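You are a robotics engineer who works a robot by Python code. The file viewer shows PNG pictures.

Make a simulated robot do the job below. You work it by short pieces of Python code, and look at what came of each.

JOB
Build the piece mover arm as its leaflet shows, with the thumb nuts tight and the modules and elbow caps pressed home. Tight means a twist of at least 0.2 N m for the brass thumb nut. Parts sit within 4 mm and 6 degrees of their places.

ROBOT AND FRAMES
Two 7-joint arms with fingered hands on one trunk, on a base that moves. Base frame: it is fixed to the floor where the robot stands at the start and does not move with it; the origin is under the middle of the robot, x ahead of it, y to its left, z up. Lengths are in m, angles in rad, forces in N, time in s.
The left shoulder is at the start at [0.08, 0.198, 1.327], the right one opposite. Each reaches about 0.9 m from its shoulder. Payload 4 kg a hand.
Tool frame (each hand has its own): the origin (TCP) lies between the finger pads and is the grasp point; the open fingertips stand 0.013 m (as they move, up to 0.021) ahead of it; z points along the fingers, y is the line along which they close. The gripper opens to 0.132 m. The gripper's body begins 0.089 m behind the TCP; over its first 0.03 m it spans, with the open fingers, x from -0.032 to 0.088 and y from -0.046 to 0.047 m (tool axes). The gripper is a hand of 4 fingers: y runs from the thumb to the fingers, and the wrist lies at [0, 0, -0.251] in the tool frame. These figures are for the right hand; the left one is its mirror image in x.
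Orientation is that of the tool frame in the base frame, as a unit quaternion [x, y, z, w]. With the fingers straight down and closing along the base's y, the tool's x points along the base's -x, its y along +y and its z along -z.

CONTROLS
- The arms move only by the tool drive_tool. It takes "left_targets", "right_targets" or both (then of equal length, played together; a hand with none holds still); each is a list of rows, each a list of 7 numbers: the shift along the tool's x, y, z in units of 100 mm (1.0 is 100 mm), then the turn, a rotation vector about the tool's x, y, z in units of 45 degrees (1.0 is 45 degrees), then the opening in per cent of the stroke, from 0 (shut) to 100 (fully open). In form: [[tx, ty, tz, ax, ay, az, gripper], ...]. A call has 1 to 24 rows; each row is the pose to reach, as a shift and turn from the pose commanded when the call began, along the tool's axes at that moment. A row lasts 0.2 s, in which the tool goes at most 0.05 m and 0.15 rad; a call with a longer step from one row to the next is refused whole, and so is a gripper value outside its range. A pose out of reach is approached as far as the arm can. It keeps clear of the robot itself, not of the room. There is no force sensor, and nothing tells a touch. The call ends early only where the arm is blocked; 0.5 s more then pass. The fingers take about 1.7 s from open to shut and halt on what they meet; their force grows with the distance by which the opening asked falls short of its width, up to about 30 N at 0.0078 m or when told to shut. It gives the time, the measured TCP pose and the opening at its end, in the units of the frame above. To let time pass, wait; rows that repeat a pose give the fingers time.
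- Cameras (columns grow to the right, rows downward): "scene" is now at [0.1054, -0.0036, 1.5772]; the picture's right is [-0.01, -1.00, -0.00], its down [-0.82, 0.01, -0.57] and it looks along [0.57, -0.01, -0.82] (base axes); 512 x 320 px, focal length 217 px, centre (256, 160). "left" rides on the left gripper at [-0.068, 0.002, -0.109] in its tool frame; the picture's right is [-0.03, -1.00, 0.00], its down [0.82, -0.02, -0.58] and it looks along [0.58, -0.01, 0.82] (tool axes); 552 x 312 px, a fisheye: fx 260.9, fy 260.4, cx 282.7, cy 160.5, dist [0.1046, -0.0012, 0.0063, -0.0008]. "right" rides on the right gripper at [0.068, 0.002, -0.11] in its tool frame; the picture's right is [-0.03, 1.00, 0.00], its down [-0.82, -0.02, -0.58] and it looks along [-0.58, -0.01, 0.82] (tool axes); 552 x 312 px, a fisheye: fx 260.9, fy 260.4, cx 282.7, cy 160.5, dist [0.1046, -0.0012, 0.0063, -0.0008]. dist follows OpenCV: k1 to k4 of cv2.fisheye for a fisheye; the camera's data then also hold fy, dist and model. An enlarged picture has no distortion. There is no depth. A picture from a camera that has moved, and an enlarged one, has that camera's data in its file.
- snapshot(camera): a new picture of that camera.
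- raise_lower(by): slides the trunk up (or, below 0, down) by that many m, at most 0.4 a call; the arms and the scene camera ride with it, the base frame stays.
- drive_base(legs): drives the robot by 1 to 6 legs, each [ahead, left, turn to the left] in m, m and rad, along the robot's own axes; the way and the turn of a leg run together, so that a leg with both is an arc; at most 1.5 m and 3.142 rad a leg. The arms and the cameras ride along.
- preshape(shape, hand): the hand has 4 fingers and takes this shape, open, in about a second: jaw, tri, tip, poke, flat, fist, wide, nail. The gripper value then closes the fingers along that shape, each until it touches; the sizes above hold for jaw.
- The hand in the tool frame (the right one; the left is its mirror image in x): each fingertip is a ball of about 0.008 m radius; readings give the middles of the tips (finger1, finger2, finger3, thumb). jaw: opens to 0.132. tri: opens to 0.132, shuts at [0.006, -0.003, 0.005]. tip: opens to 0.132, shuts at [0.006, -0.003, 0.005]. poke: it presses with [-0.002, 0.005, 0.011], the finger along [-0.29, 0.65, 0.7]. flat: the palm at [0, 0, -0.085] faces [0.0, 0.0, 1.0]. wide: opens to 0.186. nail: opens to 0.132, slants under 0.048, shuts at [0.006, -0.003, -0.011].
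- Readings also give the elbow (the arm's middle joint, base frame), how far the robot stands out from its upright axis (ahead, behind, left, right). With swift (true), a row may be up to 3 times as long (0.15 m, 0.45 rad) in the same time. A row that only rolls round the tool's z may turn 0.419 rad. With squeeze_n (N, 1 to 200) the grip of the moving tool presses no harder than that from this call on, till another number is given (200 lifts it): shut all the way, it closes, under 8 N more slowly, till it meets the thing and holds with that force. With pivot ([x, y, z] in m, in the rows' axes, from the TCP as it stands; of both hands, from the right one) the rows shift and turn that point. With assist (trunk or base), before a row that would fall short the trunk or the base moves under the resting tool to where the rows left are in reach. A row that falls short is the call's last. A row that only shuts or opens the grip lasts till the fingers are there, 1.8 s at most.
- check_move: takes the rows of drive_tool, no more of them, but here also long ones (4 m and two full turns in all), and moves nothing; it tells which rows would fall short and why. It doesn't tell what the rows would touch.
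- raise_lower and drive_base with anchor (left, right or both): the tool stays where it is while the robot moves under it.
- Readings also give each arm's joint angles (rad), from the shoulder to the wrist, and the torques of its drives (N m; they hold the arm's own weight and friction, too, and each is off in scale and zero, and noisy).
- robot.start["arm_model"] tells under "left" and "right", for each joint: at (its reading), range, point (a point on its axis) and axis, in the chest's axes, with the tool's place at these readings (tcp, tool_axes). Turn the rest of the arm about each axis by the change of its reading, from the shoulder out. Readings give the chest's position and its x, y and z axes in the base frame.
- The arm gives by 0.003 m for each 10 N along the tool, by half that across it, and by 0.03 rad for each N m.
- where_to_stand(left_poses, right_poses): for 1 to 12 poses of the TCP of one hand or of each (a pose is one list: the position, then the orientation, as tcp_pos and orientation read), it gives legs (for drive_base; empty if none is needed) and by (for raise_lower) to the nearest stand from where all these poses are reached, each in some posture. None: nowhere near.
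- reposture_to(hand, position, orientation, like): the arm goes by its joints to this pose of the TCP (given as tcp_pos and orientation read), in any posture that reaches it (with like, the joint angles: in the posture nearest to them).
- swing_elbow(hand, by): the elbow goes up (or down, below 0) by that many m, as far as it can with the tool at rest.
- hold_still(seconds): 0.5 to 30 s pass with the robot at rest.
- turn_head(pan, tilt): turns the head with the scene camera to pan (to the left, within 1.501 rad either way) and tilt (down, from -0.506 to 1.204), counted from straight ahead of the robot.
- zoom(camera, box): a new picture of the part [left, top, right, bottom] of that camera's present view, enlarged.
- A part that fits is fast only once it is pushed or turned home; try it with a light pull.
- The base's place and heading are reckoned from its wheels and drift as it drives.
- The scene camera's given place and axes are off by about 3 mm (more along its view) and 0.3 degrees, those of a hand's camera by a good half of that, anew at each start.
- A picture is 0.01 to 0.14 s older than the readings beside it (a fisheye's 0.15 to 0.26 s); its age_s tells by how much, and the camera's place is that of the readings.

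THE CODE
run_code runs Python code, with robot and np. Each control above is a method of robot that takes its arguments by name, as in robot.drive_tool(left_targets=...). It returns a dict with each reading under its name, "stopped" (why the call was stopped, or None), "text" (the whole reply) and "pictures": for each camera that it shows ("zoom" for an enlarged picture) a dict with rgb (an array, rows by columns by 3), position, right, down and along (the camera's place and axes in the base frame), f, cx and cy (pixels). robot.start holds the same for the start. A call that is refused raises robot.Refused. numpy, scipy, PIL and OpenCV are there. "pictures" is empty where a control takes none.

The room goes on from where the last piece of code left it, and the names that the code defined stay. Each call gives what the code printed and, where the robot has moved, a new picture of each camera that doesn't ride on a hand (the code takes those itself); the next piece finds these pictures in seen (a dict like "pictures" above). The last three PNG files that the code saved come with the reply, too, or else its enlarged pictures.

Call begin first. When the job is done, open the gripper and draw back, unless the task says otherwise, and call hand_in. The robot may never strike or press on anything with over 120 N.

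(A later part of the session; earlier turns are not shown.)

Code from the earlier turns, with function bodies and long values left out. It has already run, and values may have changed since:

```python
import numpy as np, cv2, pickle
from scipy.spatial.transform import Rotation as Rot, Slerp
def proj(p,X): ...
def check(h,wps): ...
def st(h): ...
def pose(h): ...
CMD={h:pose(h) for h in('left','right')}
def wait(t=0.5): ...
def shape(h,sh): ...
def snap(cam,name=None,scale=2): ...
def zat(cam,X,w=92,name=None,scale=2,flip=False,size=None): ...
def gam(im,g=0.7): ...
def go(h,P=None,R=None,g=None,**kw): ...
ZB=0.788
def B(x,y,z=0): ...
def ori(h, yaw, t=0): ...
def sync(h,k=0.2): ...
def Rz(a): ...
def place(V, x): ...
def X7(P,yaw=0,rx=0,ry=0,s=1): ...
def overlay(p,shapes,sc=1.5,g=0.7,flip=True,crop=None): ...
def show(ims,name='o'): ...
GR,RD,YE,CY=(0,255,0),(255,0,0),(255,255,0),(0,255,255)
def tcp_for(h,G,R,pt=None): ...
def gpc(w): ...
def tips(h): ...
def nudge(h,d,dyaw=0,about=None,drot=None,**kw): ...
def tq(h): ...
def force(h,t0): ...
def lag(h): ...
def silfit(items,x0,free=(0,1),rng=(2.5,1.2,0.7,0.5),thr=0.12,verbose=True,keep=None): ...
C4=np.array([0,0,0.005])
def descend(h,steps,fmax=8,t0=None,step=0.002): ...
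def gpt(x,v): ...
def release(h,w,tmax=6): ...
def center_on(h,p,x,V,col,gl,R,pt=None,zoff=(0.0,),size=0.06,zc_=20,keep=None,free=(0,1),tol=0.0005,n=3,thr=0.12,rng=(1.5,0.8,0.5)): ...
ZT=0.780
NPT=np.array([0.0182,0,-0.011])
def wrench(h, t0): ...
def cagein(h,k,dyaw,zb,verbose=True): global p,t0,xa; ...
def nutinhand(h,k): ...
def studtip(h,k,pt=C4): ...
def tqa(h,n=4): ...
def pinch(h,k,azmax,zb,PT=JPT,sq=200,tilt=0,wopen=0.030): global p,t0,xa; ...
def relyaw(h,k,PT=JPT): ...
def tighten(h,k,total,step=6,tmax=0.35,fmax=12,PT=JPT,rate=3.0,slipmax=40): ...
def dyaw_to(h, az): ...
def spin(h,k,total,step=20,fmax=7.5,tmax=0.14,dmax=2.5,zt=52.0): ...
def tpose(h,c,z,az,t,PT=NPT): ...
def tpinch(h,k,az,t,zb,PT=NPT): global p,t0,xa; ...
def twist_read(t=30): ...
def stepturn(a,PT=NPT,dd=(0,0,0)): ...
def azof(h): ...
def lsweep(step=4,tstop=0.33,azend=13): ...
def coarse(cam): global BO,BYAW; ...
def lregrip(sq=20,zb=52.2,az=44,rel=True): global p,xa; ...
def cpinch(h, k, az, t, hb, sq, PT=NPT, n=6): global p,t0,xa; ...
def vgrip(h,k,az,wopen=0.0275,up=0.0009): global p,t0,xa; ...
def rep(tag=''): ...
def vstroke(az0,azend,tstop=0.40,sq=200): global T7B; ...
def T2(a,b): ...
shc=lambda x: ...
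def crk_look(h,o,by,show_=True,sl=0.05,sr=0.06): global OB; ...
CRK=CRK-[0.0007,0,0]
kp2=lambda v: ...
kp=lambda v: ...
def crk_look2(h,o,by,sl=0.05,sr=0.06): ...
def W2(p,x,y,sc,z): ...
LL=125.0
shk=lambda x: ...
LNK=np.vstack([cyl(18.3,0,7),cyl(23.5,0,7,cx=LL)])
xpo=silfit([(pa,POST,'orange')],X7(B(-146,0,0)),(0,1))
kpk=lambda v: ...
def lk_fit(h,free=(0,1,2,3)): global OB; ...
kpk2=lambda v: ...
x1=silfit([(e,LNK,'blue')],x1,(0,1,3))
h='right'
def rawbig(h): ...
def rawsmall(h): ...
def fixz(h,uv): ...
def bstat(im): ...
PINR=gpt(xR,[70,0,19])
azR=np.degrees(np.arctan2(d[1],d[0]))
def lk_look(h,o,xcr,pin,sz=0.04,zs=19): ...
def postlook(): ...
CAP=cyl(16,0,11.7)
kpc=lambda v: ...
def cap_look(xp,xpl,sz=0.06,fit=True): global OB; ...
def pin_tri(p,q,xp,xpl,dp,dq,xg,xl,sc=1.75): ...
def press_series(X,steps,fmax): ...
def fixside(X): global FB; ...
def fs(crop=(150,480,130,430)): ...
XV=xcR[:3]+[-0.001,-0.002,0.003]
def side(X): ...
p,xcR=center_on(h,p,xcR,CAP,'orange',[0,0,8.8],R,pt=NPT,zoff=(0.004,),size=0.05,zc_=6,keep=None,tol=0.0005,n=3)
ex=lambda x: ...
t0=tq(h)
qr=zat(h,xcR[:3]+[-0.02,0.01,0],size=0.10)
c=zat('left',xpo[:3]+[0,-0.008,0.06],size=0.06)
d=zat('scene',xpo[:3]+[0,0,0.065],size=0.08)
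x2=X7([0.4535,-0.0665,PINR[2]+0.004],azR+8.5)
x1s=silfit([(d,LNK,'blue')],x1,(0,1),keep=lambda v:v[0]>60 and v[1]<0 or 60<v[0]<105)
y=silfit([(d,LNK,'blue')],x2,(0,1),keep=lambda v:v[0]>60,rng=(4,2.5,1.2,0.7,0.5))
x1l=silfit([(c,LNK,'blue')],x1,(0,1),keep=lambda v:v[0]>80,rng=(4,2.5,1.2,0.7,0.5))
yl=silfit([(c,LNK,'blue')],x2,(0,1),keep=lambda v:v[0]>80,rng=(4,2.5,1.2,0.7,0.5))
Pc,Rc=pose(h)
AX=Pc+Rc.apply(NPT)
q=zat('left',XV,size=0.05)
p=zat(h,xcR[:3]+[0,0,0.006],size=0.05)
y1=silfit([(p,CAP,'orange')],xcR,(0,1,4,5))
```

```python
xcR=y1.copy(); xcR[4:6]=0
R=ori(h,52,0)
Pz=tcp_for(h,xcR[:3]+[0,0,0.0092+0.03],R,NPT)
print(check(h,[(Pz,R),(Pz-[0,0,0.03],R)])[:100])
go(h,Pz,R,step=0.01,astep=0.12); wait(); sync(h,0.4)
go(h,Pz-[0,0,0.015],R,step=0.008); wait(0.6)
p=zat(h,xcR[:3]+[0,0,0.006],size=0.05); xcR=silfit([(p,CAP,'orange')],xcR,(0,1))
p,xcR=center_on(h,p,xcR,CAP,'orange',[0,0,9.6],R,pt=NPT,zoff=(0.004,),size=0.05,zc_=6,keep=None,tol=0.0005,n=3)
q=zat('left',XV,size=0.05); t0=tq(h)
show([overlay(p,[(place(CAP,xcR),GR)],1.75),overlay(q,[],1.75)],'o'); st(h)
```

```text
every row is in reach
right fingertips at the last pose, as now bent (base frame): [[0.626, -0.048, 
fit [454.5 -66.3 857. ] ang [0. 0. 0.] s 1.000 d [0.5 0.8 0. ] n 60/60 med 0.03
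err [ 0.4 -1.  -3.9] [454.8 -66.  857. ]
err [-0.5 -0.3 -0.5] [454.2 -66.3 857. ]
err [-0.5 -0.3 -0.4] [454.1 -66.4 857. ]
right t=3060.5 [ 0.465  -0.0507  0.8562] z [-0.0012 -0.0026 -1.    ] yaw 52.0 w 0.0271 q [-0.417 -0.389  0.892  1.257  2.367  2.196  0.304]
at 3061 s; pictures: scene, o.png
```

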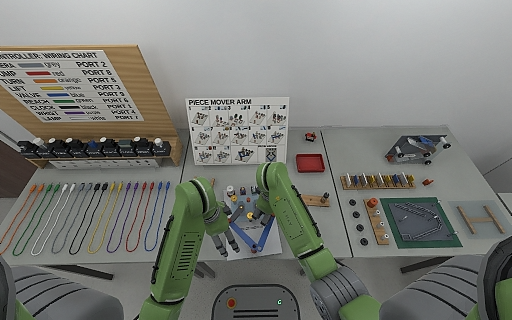

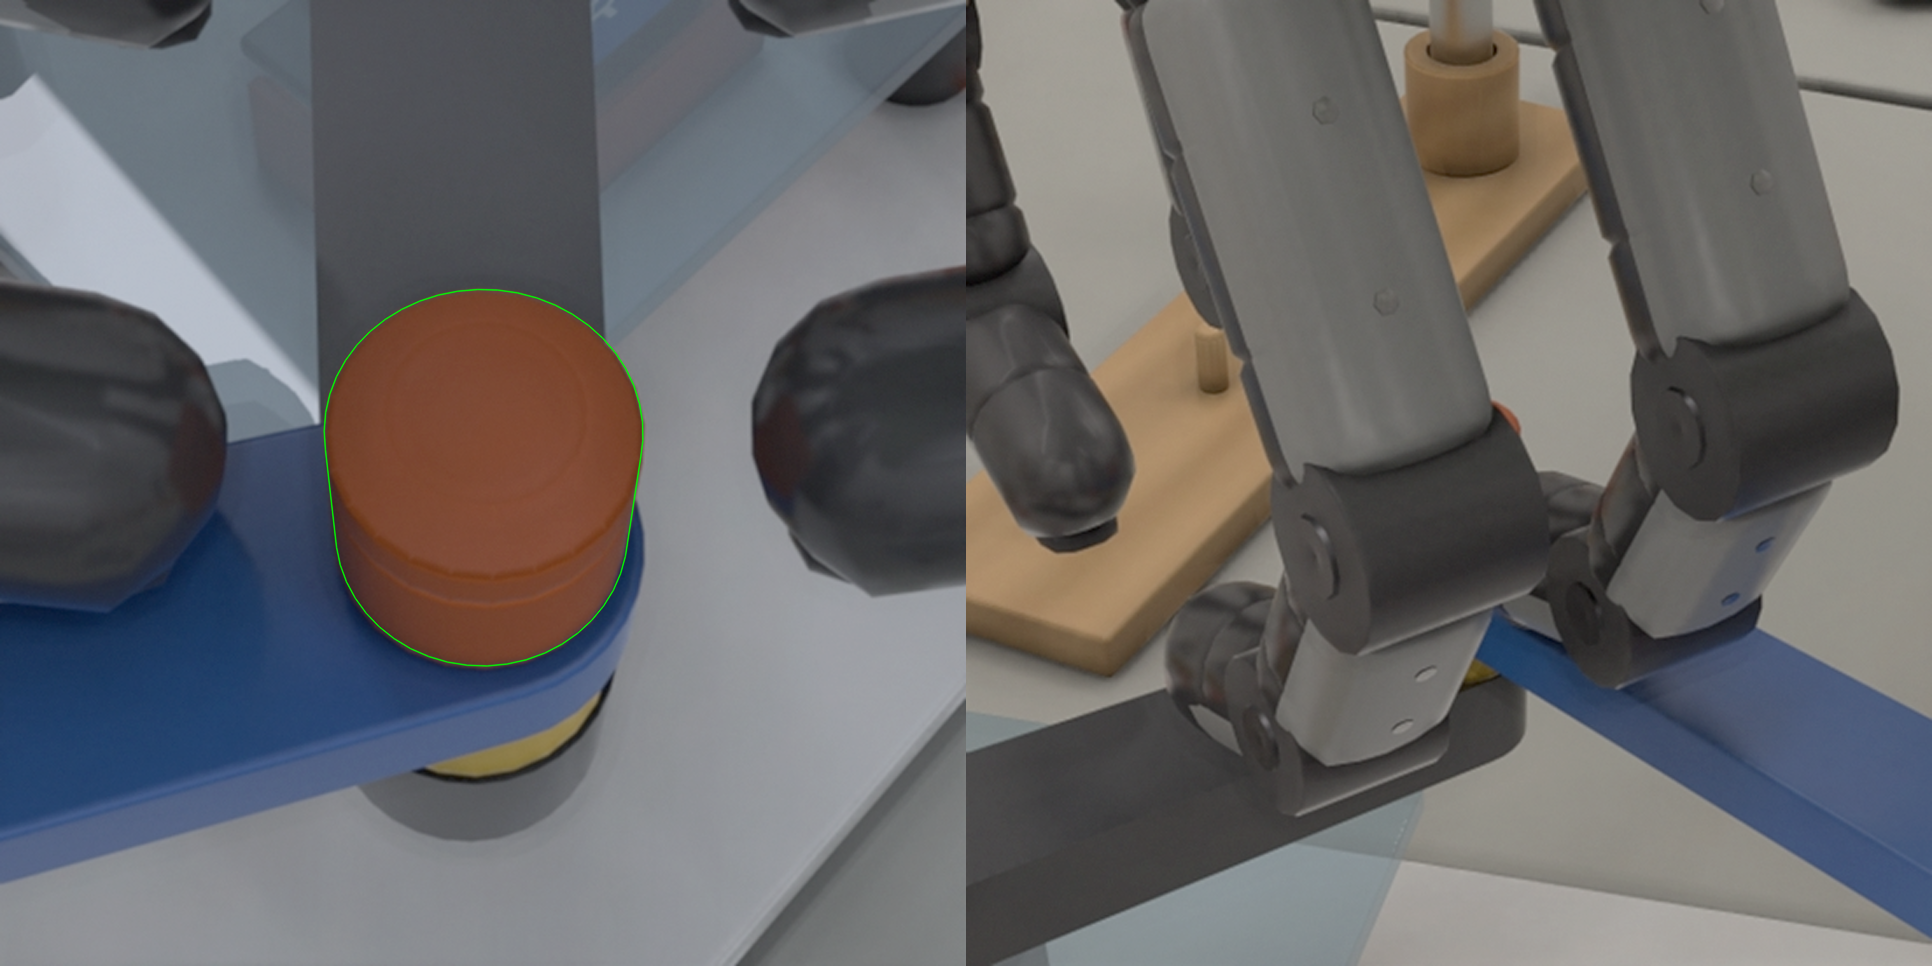

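```python
def fixbox(cam,X):
    q=snap(cam); u,v=np.round(proj(q,X)).astype(int); return [int(u-46),int(v-46),int(u+46),int(v+46)]
def fz(cam,b,crop=(0,552,0,552)):
    im=np.asarray(robot.zoom(camera=cam,box=b)['pictures']['zoom']['rgb']); return gam(im,0.7)[::-1,::-1][crop[0]:crop[1],crop[2]:crop[3]]
b1=fixbox(h,xcR[:3]+[0,0,0.006]); b2=fixbox('left',B(0,-30,50))
def two(): return np.vstack([fz(h,b1,(130,552,100,460)),fz('left',b2,(130,420,100,460))])
go(h,g=0,squeeze_n=10); wait(1.5); print(force(h,t0).round(1),tips(h)); ims=[two()]; lifted=0
for i in range(8):
    nudge(h,[0,0,0.0015],step=0.002); lifted+=0.0015; wait(0.6); F=force(h,t0); print('z %.1f'%((pose(h)[0][2]-ZB)*1000),F.round(1),lag(h).round(1),tips(h)[0],tips(h)[3]); ims.append(two())
    if F[2]>2.0: break
sel=[ims[k] for k in np.unique(np.linspace(0,len(ims)-1,4).round().astype(int))]
show(cv2.resize(np.hstack(sel),None,fx=1.35,fy=1.35,interpolation=cv2.INTER_CUBIC),'o')
```

```text
[-0.4 -0.5  0.6] [[18.0, 12.9, -10.7], [-17.9, 5.6, -12.5], [-17.8, -5.1, -11.6], [19.0, -13.4, -11.0]]
z 68.1 [-0.8 -1.5  1.5] [ 0.6  0.5 -1.4] [18.0, 12.9, -10.7] [19.0, -13.4, -11.0]
z 70.9 [-0.5 -1.   0.6] [ 0.4  0.7 -0.1] [18.0, 12.9, -10.7] [19.0, -13.4, -11.0]
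z 72.0 [-1.1 -1.7  1.6] [-1.  -0.  -0.5] [18.0, 12.9, -10.7] [19.0, -13.4, -11.0]
z 71.8 [-0.7 -1.1  1.3] [-0.5  0.5 -2.2] [18.0, 12.9, -10.7] [19.0, -13.4, -11.0]
z 74.1 [-1.4 -2.1  1.9] [ 0.6  0.9 -1.4] [18.0, 12.9, -10.7] [19.0, -13.4, -11.0]
z 76.6 [-0.5 -1.   1.4] [ 1.   1.4 -0.4] [18.0, 12.9, -10.7] [19.0, -13.4, -11.0]
z 79.5 [-0.3 -0.3  0.5] [-0.1 -0.4  1. ] [17.6, 4.5, -13.5] [17.7, -7.3, -12.4]
z 79.8 [0.  0.1 0.1] [-0.1  0.1 -0.2] [18.1, 5.0, -12.8] [17.8, -5.8, -12.6]
at 3073 s; pictures: scene, o.png
```

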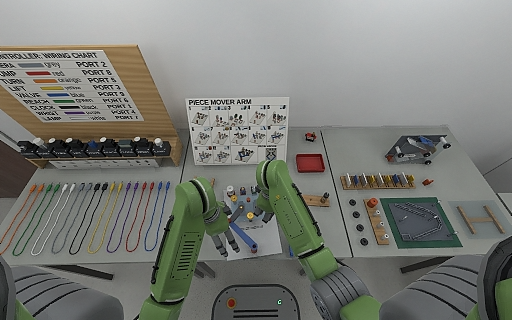

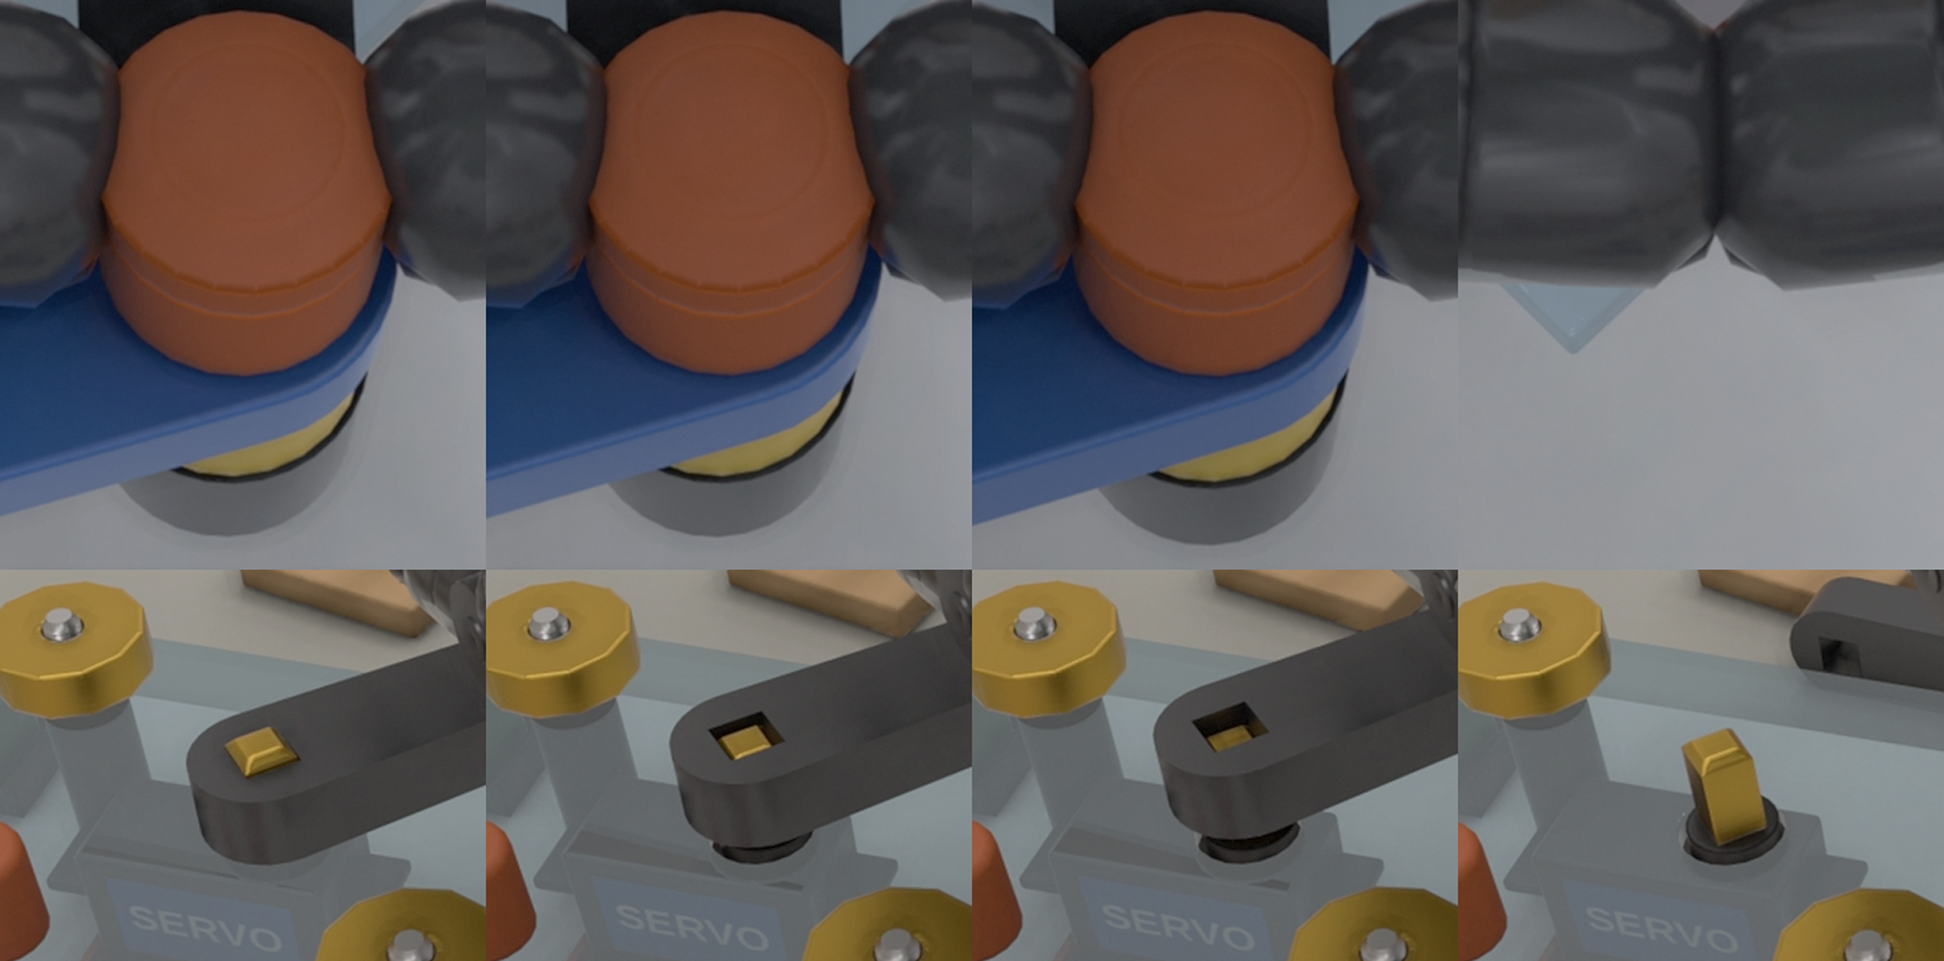

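```python
show(cv2.resize(np.hstack(ims[-4:]),None,fx=1.35,fy=1.35,interpolation=cv2.INTER_CUBIC),'oa')
nudge(h,[0,0,0.05],step=0.01); go(h,g=gpc(0.06)); wait(1.5)
a=snap(h); b=snap('left')
show(np.vstack([overlay(a,[],2.5),overlay(b,[],2.5)]),'o')
d=robot.zoom(camera='scene',box=[205,175,335,256]); show(cv2.resize(np.asarray(d['pictures']['zoom']['rgb']),None,fx=2.5,fy=2.5,interpolation=cv2.INTER_CUBIC),'o2')
```

```text
at 3076 s; pictures: scene, oa.png, o.png, o2.png
```

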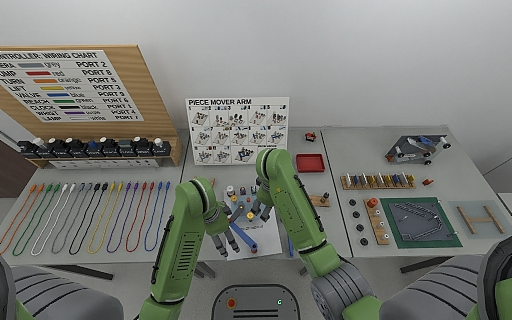

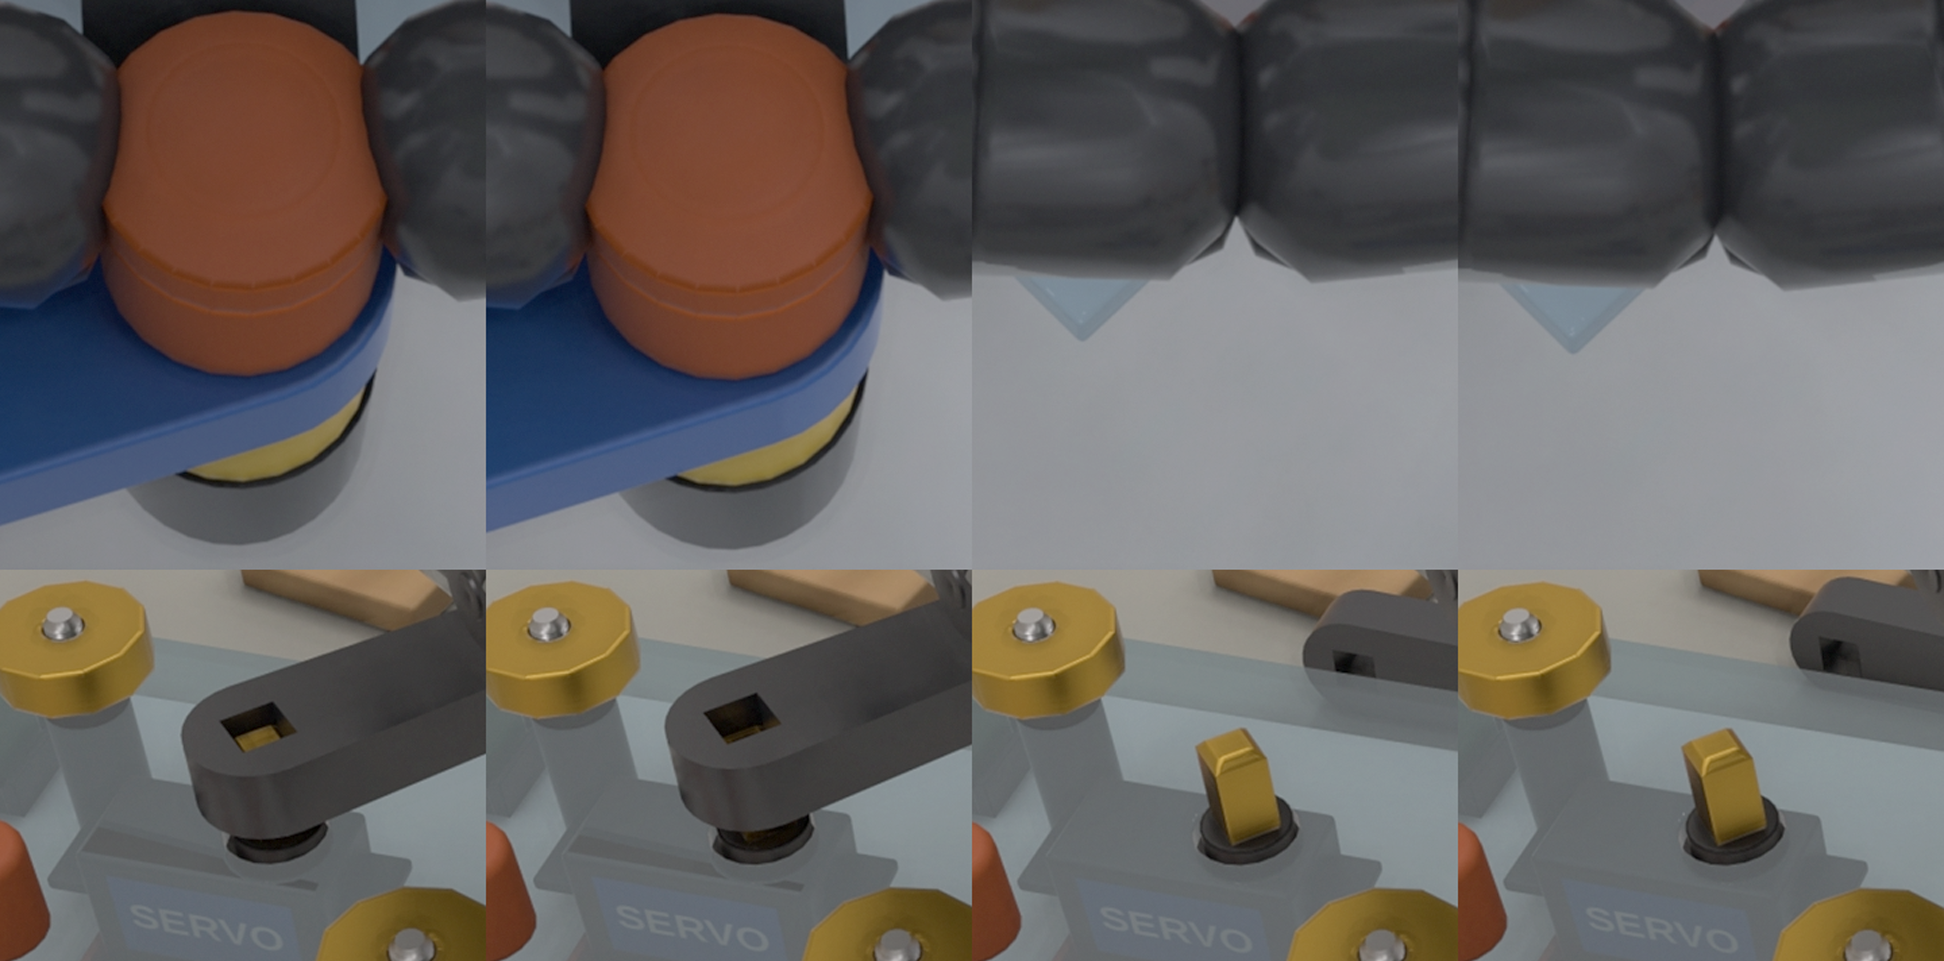

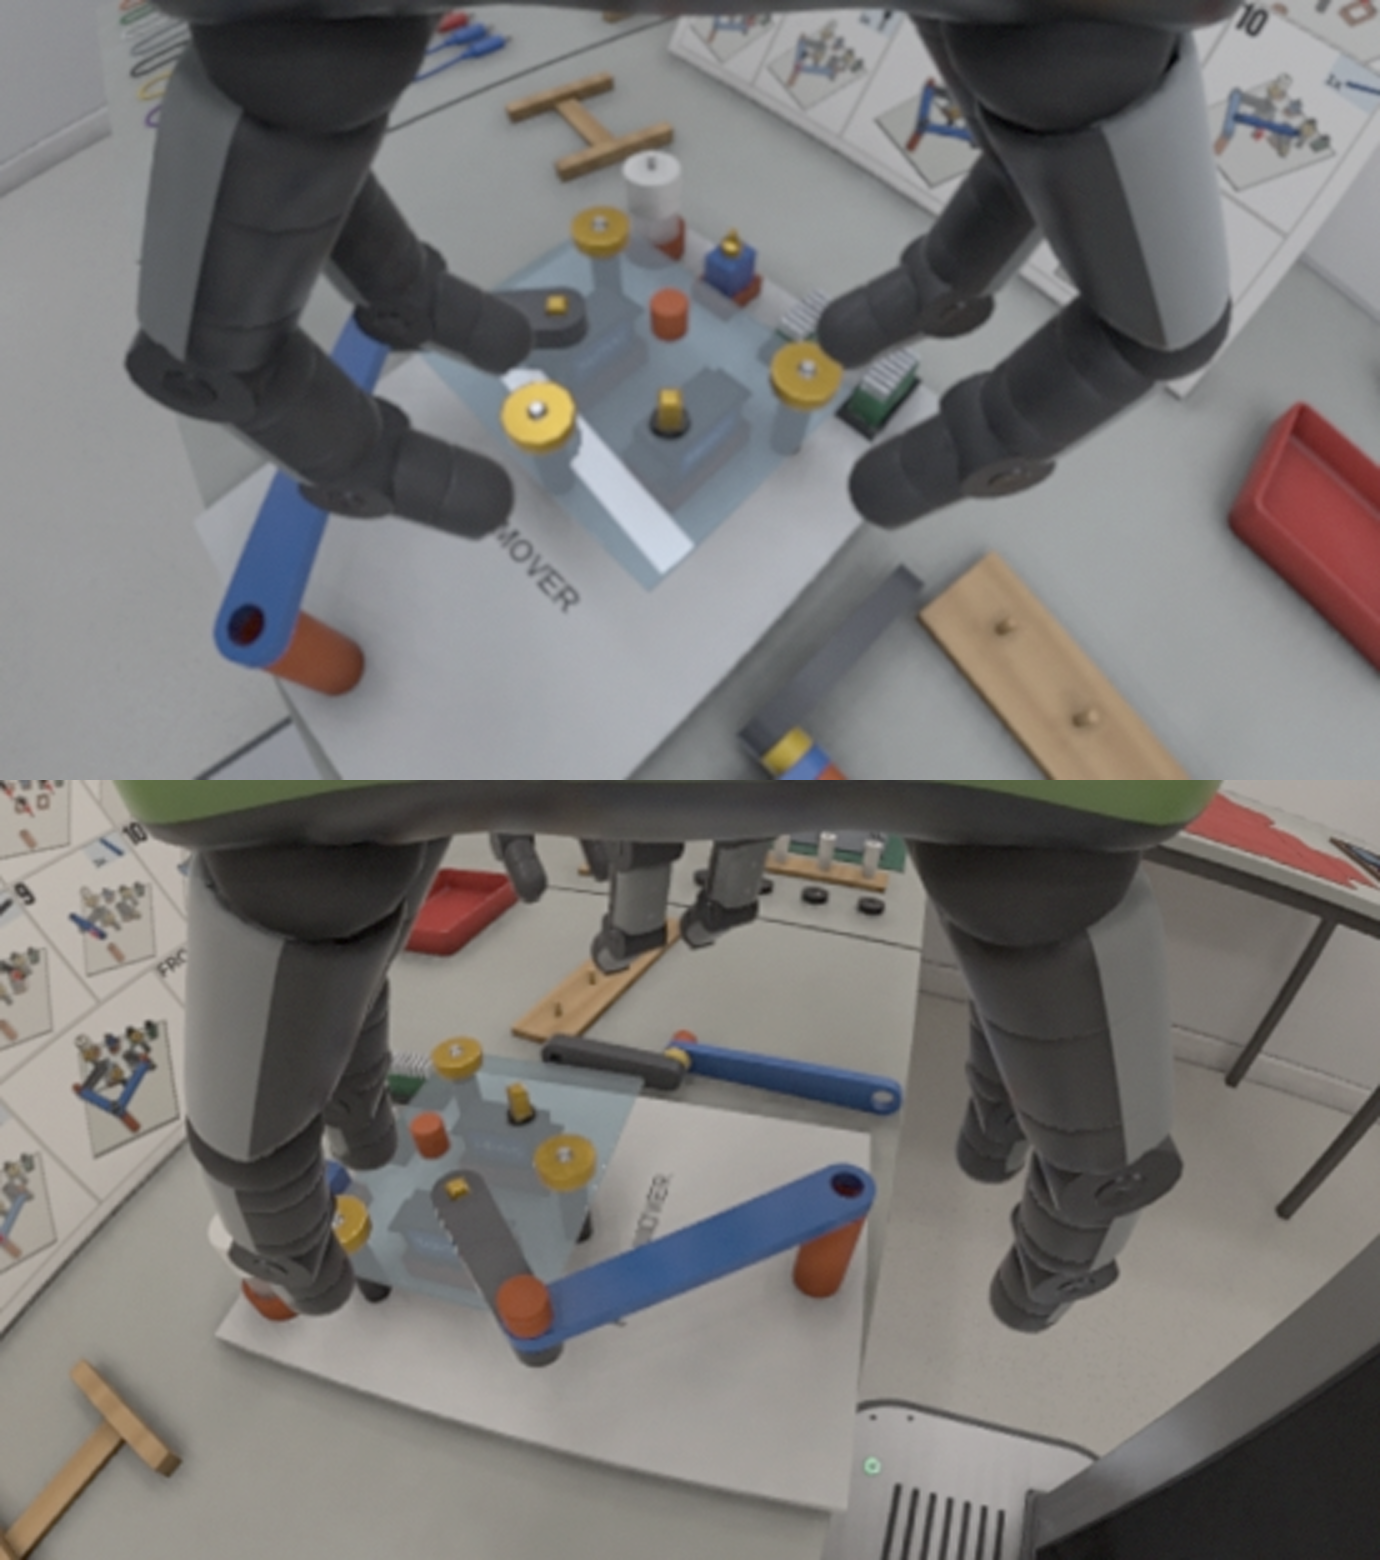

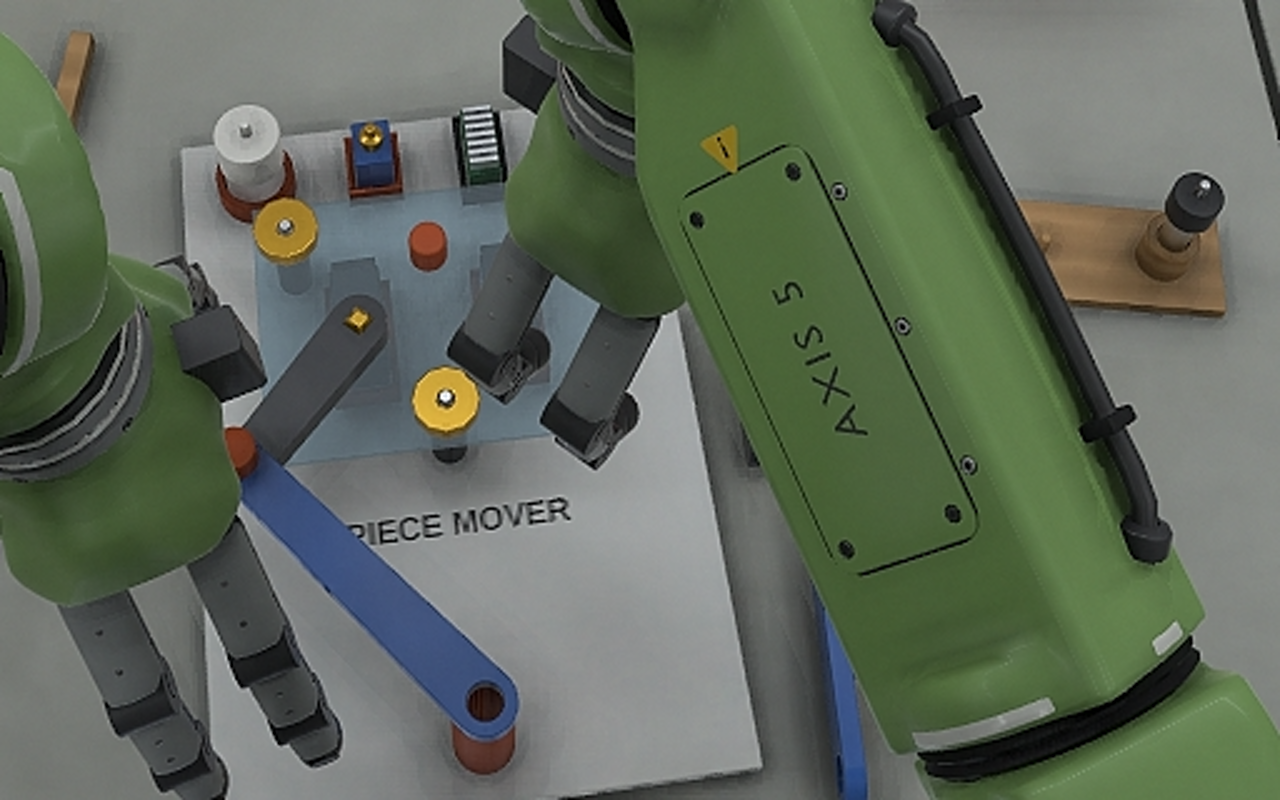

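```python
go(h,[CMD[h][0][0],CMD[h][0][1],0.93],step=0.015)
shape(h,'jaw')
R=ori(h,90,0); print(check(h,[([0.43,-0.12,0.92],R),([0.42,-0.10,0.90],R)])[:100])
go(h,[0.43,-0.12,0.92],R,step=0.02); go(h,[0.42,-0.10,0.90],R,step=0.015); wait(0.8); st(h)
p=zat(h,[0.415,-0.125,ZT+0.01],size=0.25); q=zat('left',[0.415,-0.125,ZT+0.01],size=0.25)
show(overlay(p,[],2.5),'o'); show(overlay(q,[],2.5),'o2')
```

```text
every row is in reach
right fingertips at the last pose, as now bent (base frame): [[0.548, -0.128, 
right t=3081.4 [ 0.42   -0.1007  0.8994] z [-0.0031 -0.0025 -1.    ] yaw 90.2 w 0.1307 q [-0.328 -0.75   1.194  1.36   2.318  2.271 -0.497]
at 3081 s; pictures: scene, o.png, o2.png
```

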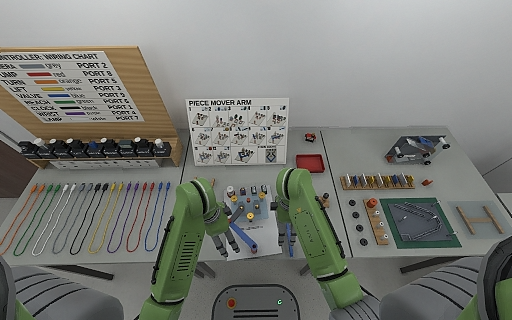

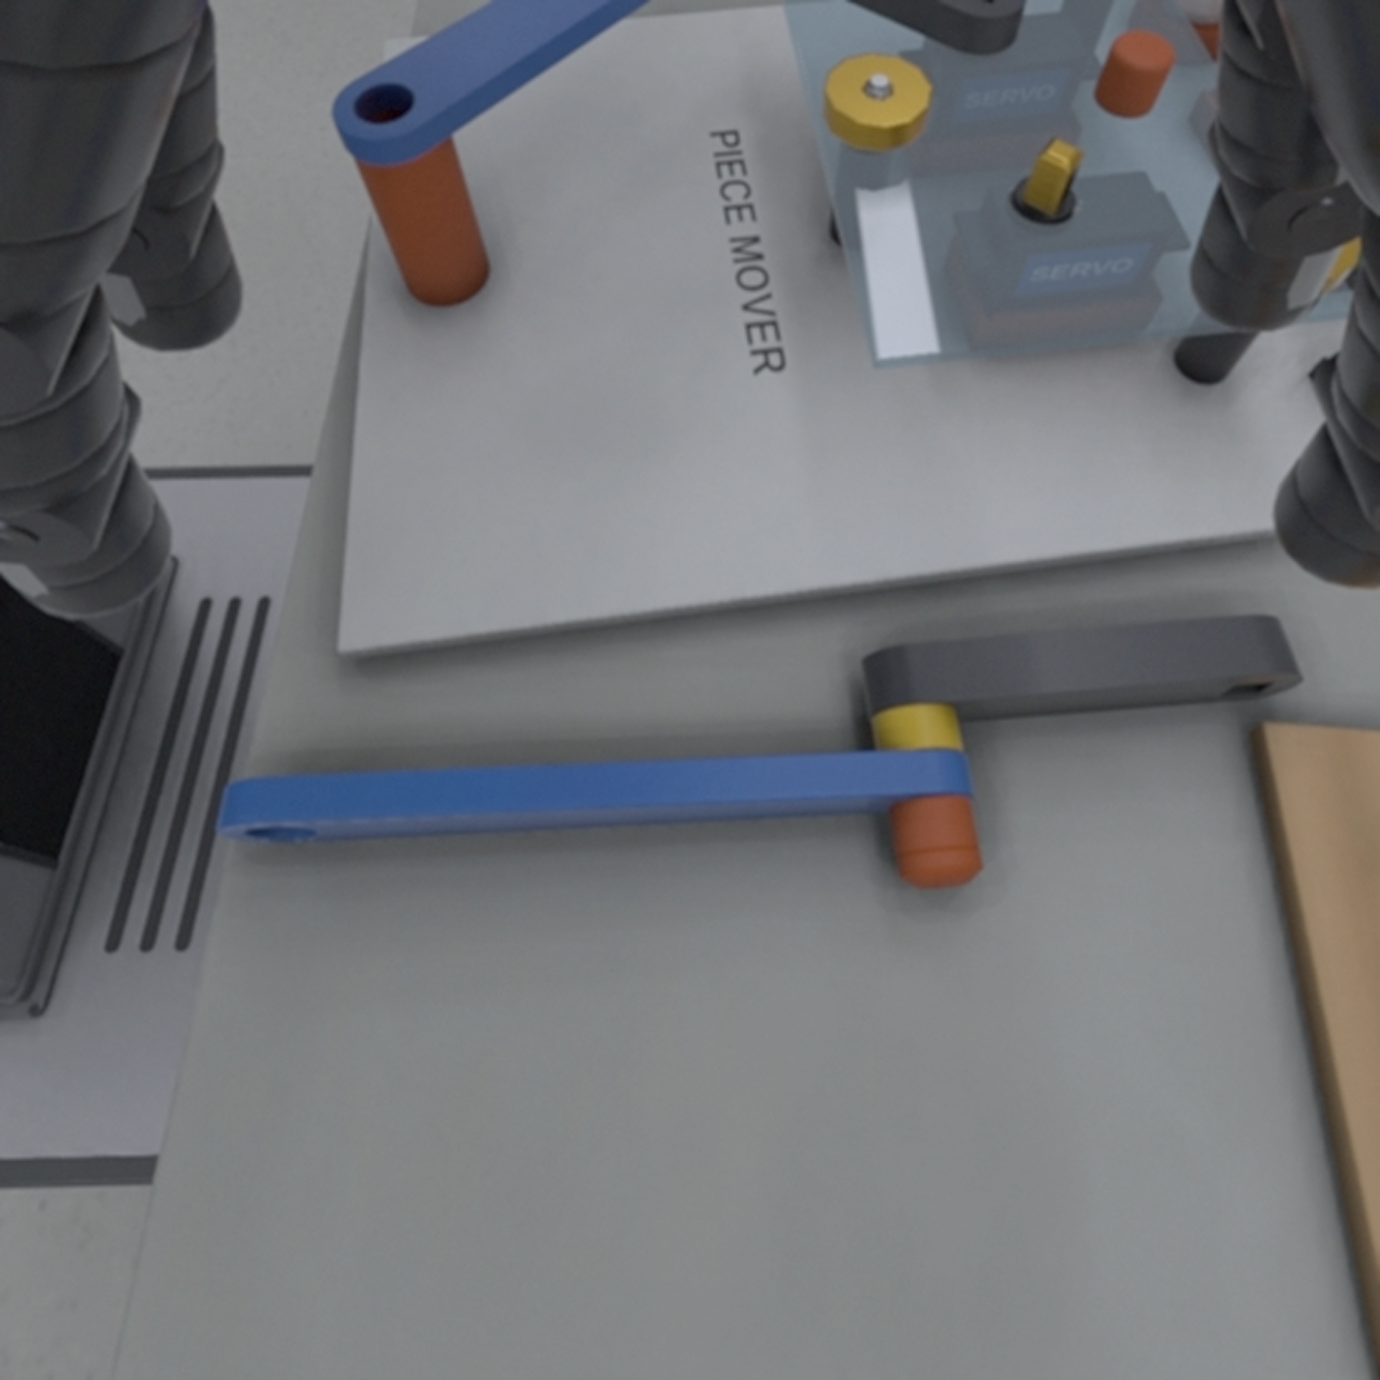

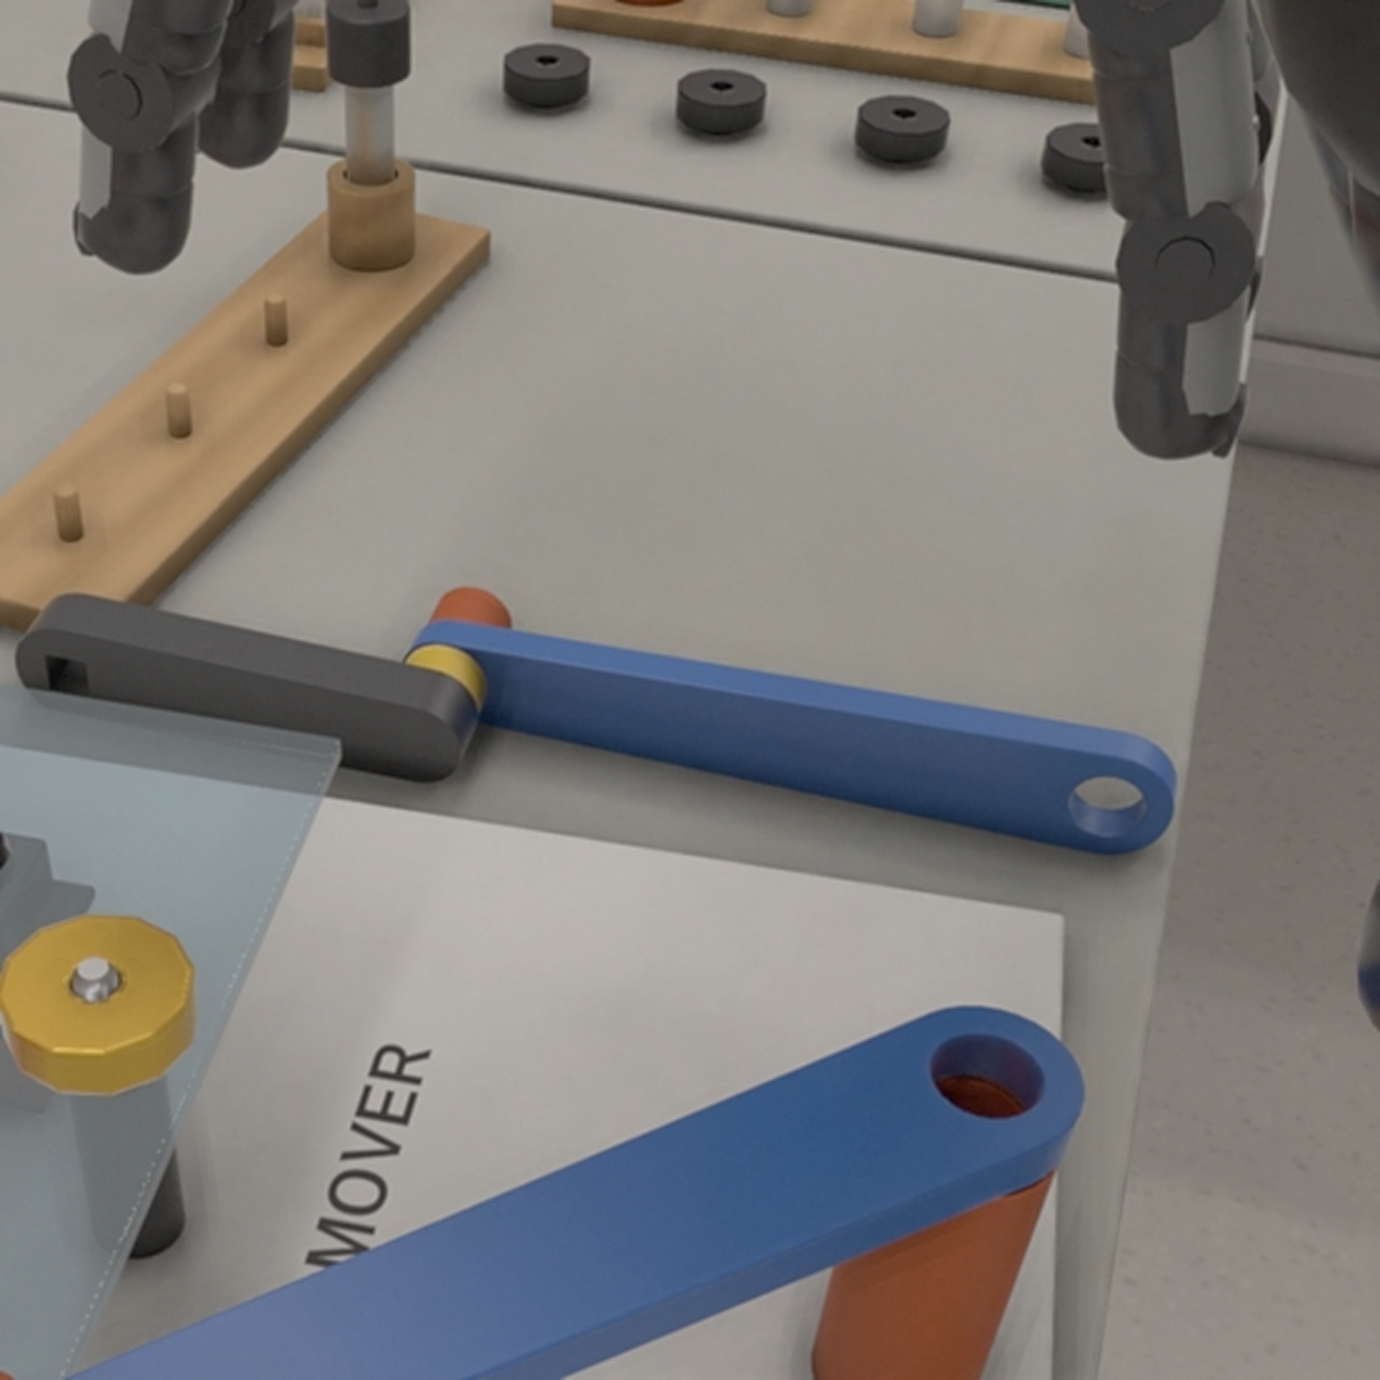

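```python
RS=Rot.from_euler('y',-1.2,degrees=True)*Rot.from_matrix(np.array([[1,0,0],[0,0,1],[0,-1,0]]))   # link frame -> lying frame
LNKS=RS.apply(LNK-[0,0,0.0035])
a_=W2(p,925,775,2.5,ZT+0.016)/1000; b_=W2(p,272,800,2.5,ZT+0.022)/1000; print(a_,b_)
xs=X7([a_[0],a_[1],ZT+0.00915],np.degrees(np.arctan2(*(b_-a_)[1::-1])))
xs=silfit([(p,LNKS,'blue')],xs,(0,1,3),rng=(4,2.5,1.2,0.7,0.5))
CRKS=Rz(0).apply(RS.apply(Rz(0).apply(CRK-[0.070,0,0.019+0.0035])))
CAPS=RS.apply(CAP+[0,0,0.0037])
show(overlay(p,[(place(LNKS,xs),GR),(place(CRKS,xs),CY),(place(CAPS,xs),YE)],2),'o')
Rg=ori(h,xs[3]+180,0); Pg=tcp_for(h,gpt(xs,[80,0,1.7]),Rg,C4); print(Pg,xs[3])
print(check(h,[([0.39,-0.13,0.88],ori(h,50,0)),(Pg+[0,0,0.05],Rg),(Pg,Rg)])[:200])
```

```text
[ 0.4591 -0.1269  0.796 ] [ 0.3369 -0.1298  0.802 ]
fit [ 460.4 -125.7  789.2] ang [-178.5    0.     0. ] s 1.000 d [1.2 1.1 0. ] n 193/436 med 0.04
[ 0.3804 -0.1278  0.7959] -178.4749003441832
every row is in reach
right fingertips at the last pose, as now bent (base frame): [[0.55, -0.062, 0.791], [0.585, -0.053, 0.791], [0.617, -0.199, 0.791], [0.582, -0.206, 0.791]]
at 3081 s; pictures: scene, o.png
```

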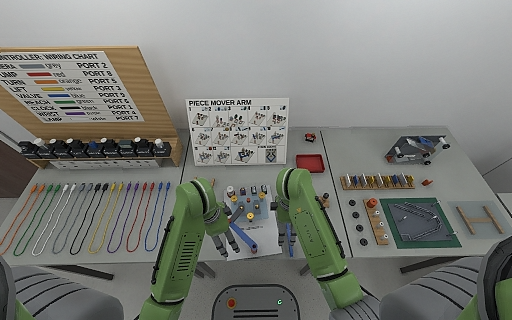

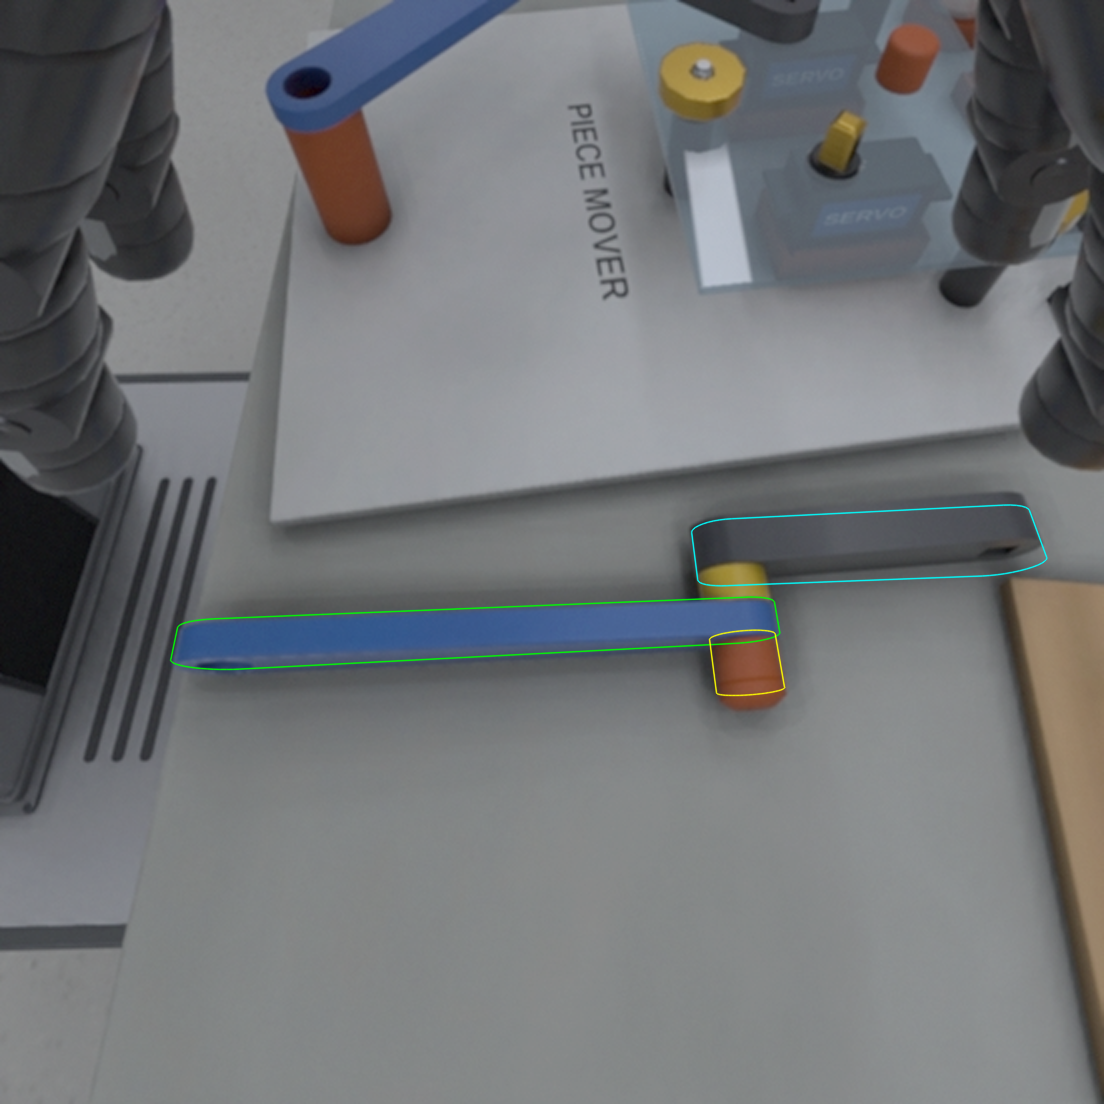

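```python
def oriA(l,roll,up=0):
    # l: heading of the link (pin -> big end); roll 0: fingers down, 90: link level with the cap up; up: big end raised
    return Rz(l+90)*Rot.from_euler('x',-up,degrees=True)*Rot.from_euler('y',-roll,degrees=True)*ori('right',90,0)
print(oriA(-90,90,20).as_matrix().round(2))
print(oriA(xs[3],0).as_matrix().round(2), Rg.as_matrix().round(2))
for l,PA in [(-90,[0.47,-0.22,0.93]),(-90,[0.47,-0.22,0.90]),(-60,[0.50,-0.20,0.92]),(-45,[0.50,-0.18,0.92]),(-75,[0.50,-0.21,0.92])]:
    way=[(PA,oriA(l,0)),(PA,oriA(l,30)),(PA,oriA(l,60,10)),(PA,oriA(l,75,25)),(PA,oriA(l,90,25)),(PA,oriA(l,90))]
    print(l,PA,check(h,way).split('\n')[0][:260])
    c=np.array(PA)-Rz(l).apply([0.08+0.04,0,0])+[0,0,-0.011]
    print('   left',c.round(3),check('left',[(c+[0,0,0.05],ori('left',l,0)),(c,ori('left',l,0))]).split('\n')[0][:200])
```

```text
[[-0.   -0.    1.  ]
 [-0.94 -0.34 -0.  ]
 [ 0.34 -0.94 -0.  ]]
[[-1.   -0.03  0.  ]
 [-0.03  1.    0.  ]
 [-0.    0.   -1.  ]] [[-1.   -0.03  0.  ]
 [-0.03  1.    0.  ]
 [-0.    0.   -1.  ]]
-90 [0.47, -0.22, 0.93] right hand would fall short: row 5, 6 (row 5: the arm can't take that pose from this posture; short by 0.0 m and 0.262 rad; the last pose is in reach with the trunk moved by -0.65 m; with assist the robot looks for a place from which the rows are in reach)
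   left [ 0.47  -0.1    0.919] left hand would fall short: row 1, 2 (row 1: the arm would meet the other arm; short by 0.081 m and 0.122 rad; no clear posture reaches the last pose from here; it does with the base -0.1 m ahead and 
-90 [0.47, -0.22, 0.9] right hand would fall short: row 5, 6 (row 5: the arm can't take that pose from this posture; short by 0.0 m and 0.262 rad; the last pose is in reach with the trunk moved by -0.7 m; with assist the robot looks for a place from which the rows are in reach)
   left [ 0.47  -0.1    0.889] left hand would fall short: row 1, 2 (row 1: the arm would meet the other arm; short by 0.081 m and 0.122 rad; no clear posture reaches the last pose from here; it does with the base -0.1 m ahead and 
-60 [0.5, -0.2, 0.92] right hand would fall short: row 3, 4, 5, 6 (row 3: joint 5 at its end (1 is at the shoulder); short by 0.0 m and 0.541 rad; another posture of the arm reaches the last pose; with assist the robot looks for a place from which the rows are in reach)
   left [ 0.44  -0.096  0.909] left hand would fall short: row 1, 2 (row 1: the arm would meet the other arm; short by 0.076 m and 0.105 rad; no clear posture reaches the last pose from here; it does with the base -0.071 m ahead an
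-45 [0.5, -0.18, 0.92] right hand would fall short: row 3, 4, 5, 6 (row 3: joint 5 at its end (1 is at the shoulder); short by 0.0 m and 0.559 rad; another posture of the arm reaches the last pose; with assist the robot looks for a place from which the rows are in reach)
   left [ 0.415 -0.095  0.909] left hand would fall short: row 1, 2 (row 1: the arm would meet the other arm; short by 0.071 m and 0.175 rad; no clear posture reaches the last pose from here; it does with the base -0.071 m ahead an
-75 [0.5, -0.21, 0.92] right hand would fall short: row 3, 4, 5, 6 (row 3: joint 5 at its end (1 is at the shoulder); short by 0.001 m and 0.489 rad; the last pose is in reach with the trunk moved by 0.05 m; with assist the robot looks for a place from which the rows are in reach)
   left [ 0.469 -0.094  0.909] left hand would fall short: row 1, 2 (row 1: the arm would meet the other arm; short by 0.074 m and 0.052 rad; no clear posture reaches the last pose from here; it does with the base -0.1 m ahead and
at 3081 s; pictures: scene
```

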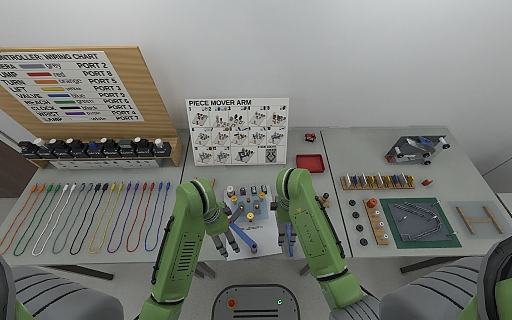

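```python
import re
def short(t): 
    t=t.split('\n')[0]
    return 'OK' if 'every row' in t else re.sub(r' \(1 is at the shoulder\)','',t[t.find('row'):])[:95]
for l in (-90,-105,-120):
  for PA in ([0.47,-0.22,0.92],[0.50,-0.17,0.92],[0.47,-0.12,0.94],[0.55,-0.2,0.92]):
    way=[(PA,oriA(l,0)),(PA,oriA(l,30)),(PA,oriA(l,60,15)),(PA,oriA(l,70,25)),(PA,oriA(l,80,25)),(PA,oriA(l,80,0)),(PA,oriA(l,90,0))]
    print(l,PA,short(check(h,way)))
```

```text
-90 [0.47, -0.22, 0.92] row 5, 6, 7 (row 5: the arm can't take that pose from this posture; short by 0.0 m and 0.07 rad
-90 [0.5, -0.17, 0.92] OK
-90 [0.47, -0.12, 0.94] OK
-90 [0.55, -0.2, 0.92] row 6 (row 6: the arm can't take that pose from this posture; short by 0.0 m and 0.087 rad; ano
-105 [0.47, -0.22, 0.92] OK
-105 [0.5, -0.17, 0.92] OK
-105 [0.47, -0.12, 0.94] OK
-105 [0.55, -0.2, 0.92] OK
-120 [0.47, -0.22, 0.92] OK
-120 [0.5, -0.17, 0.92] OK
-120 [0.47, -0.12, 0.94] OK
-120 [0.55, -0.2, 0.92] OK
at 3081 s; pictures: scene
```

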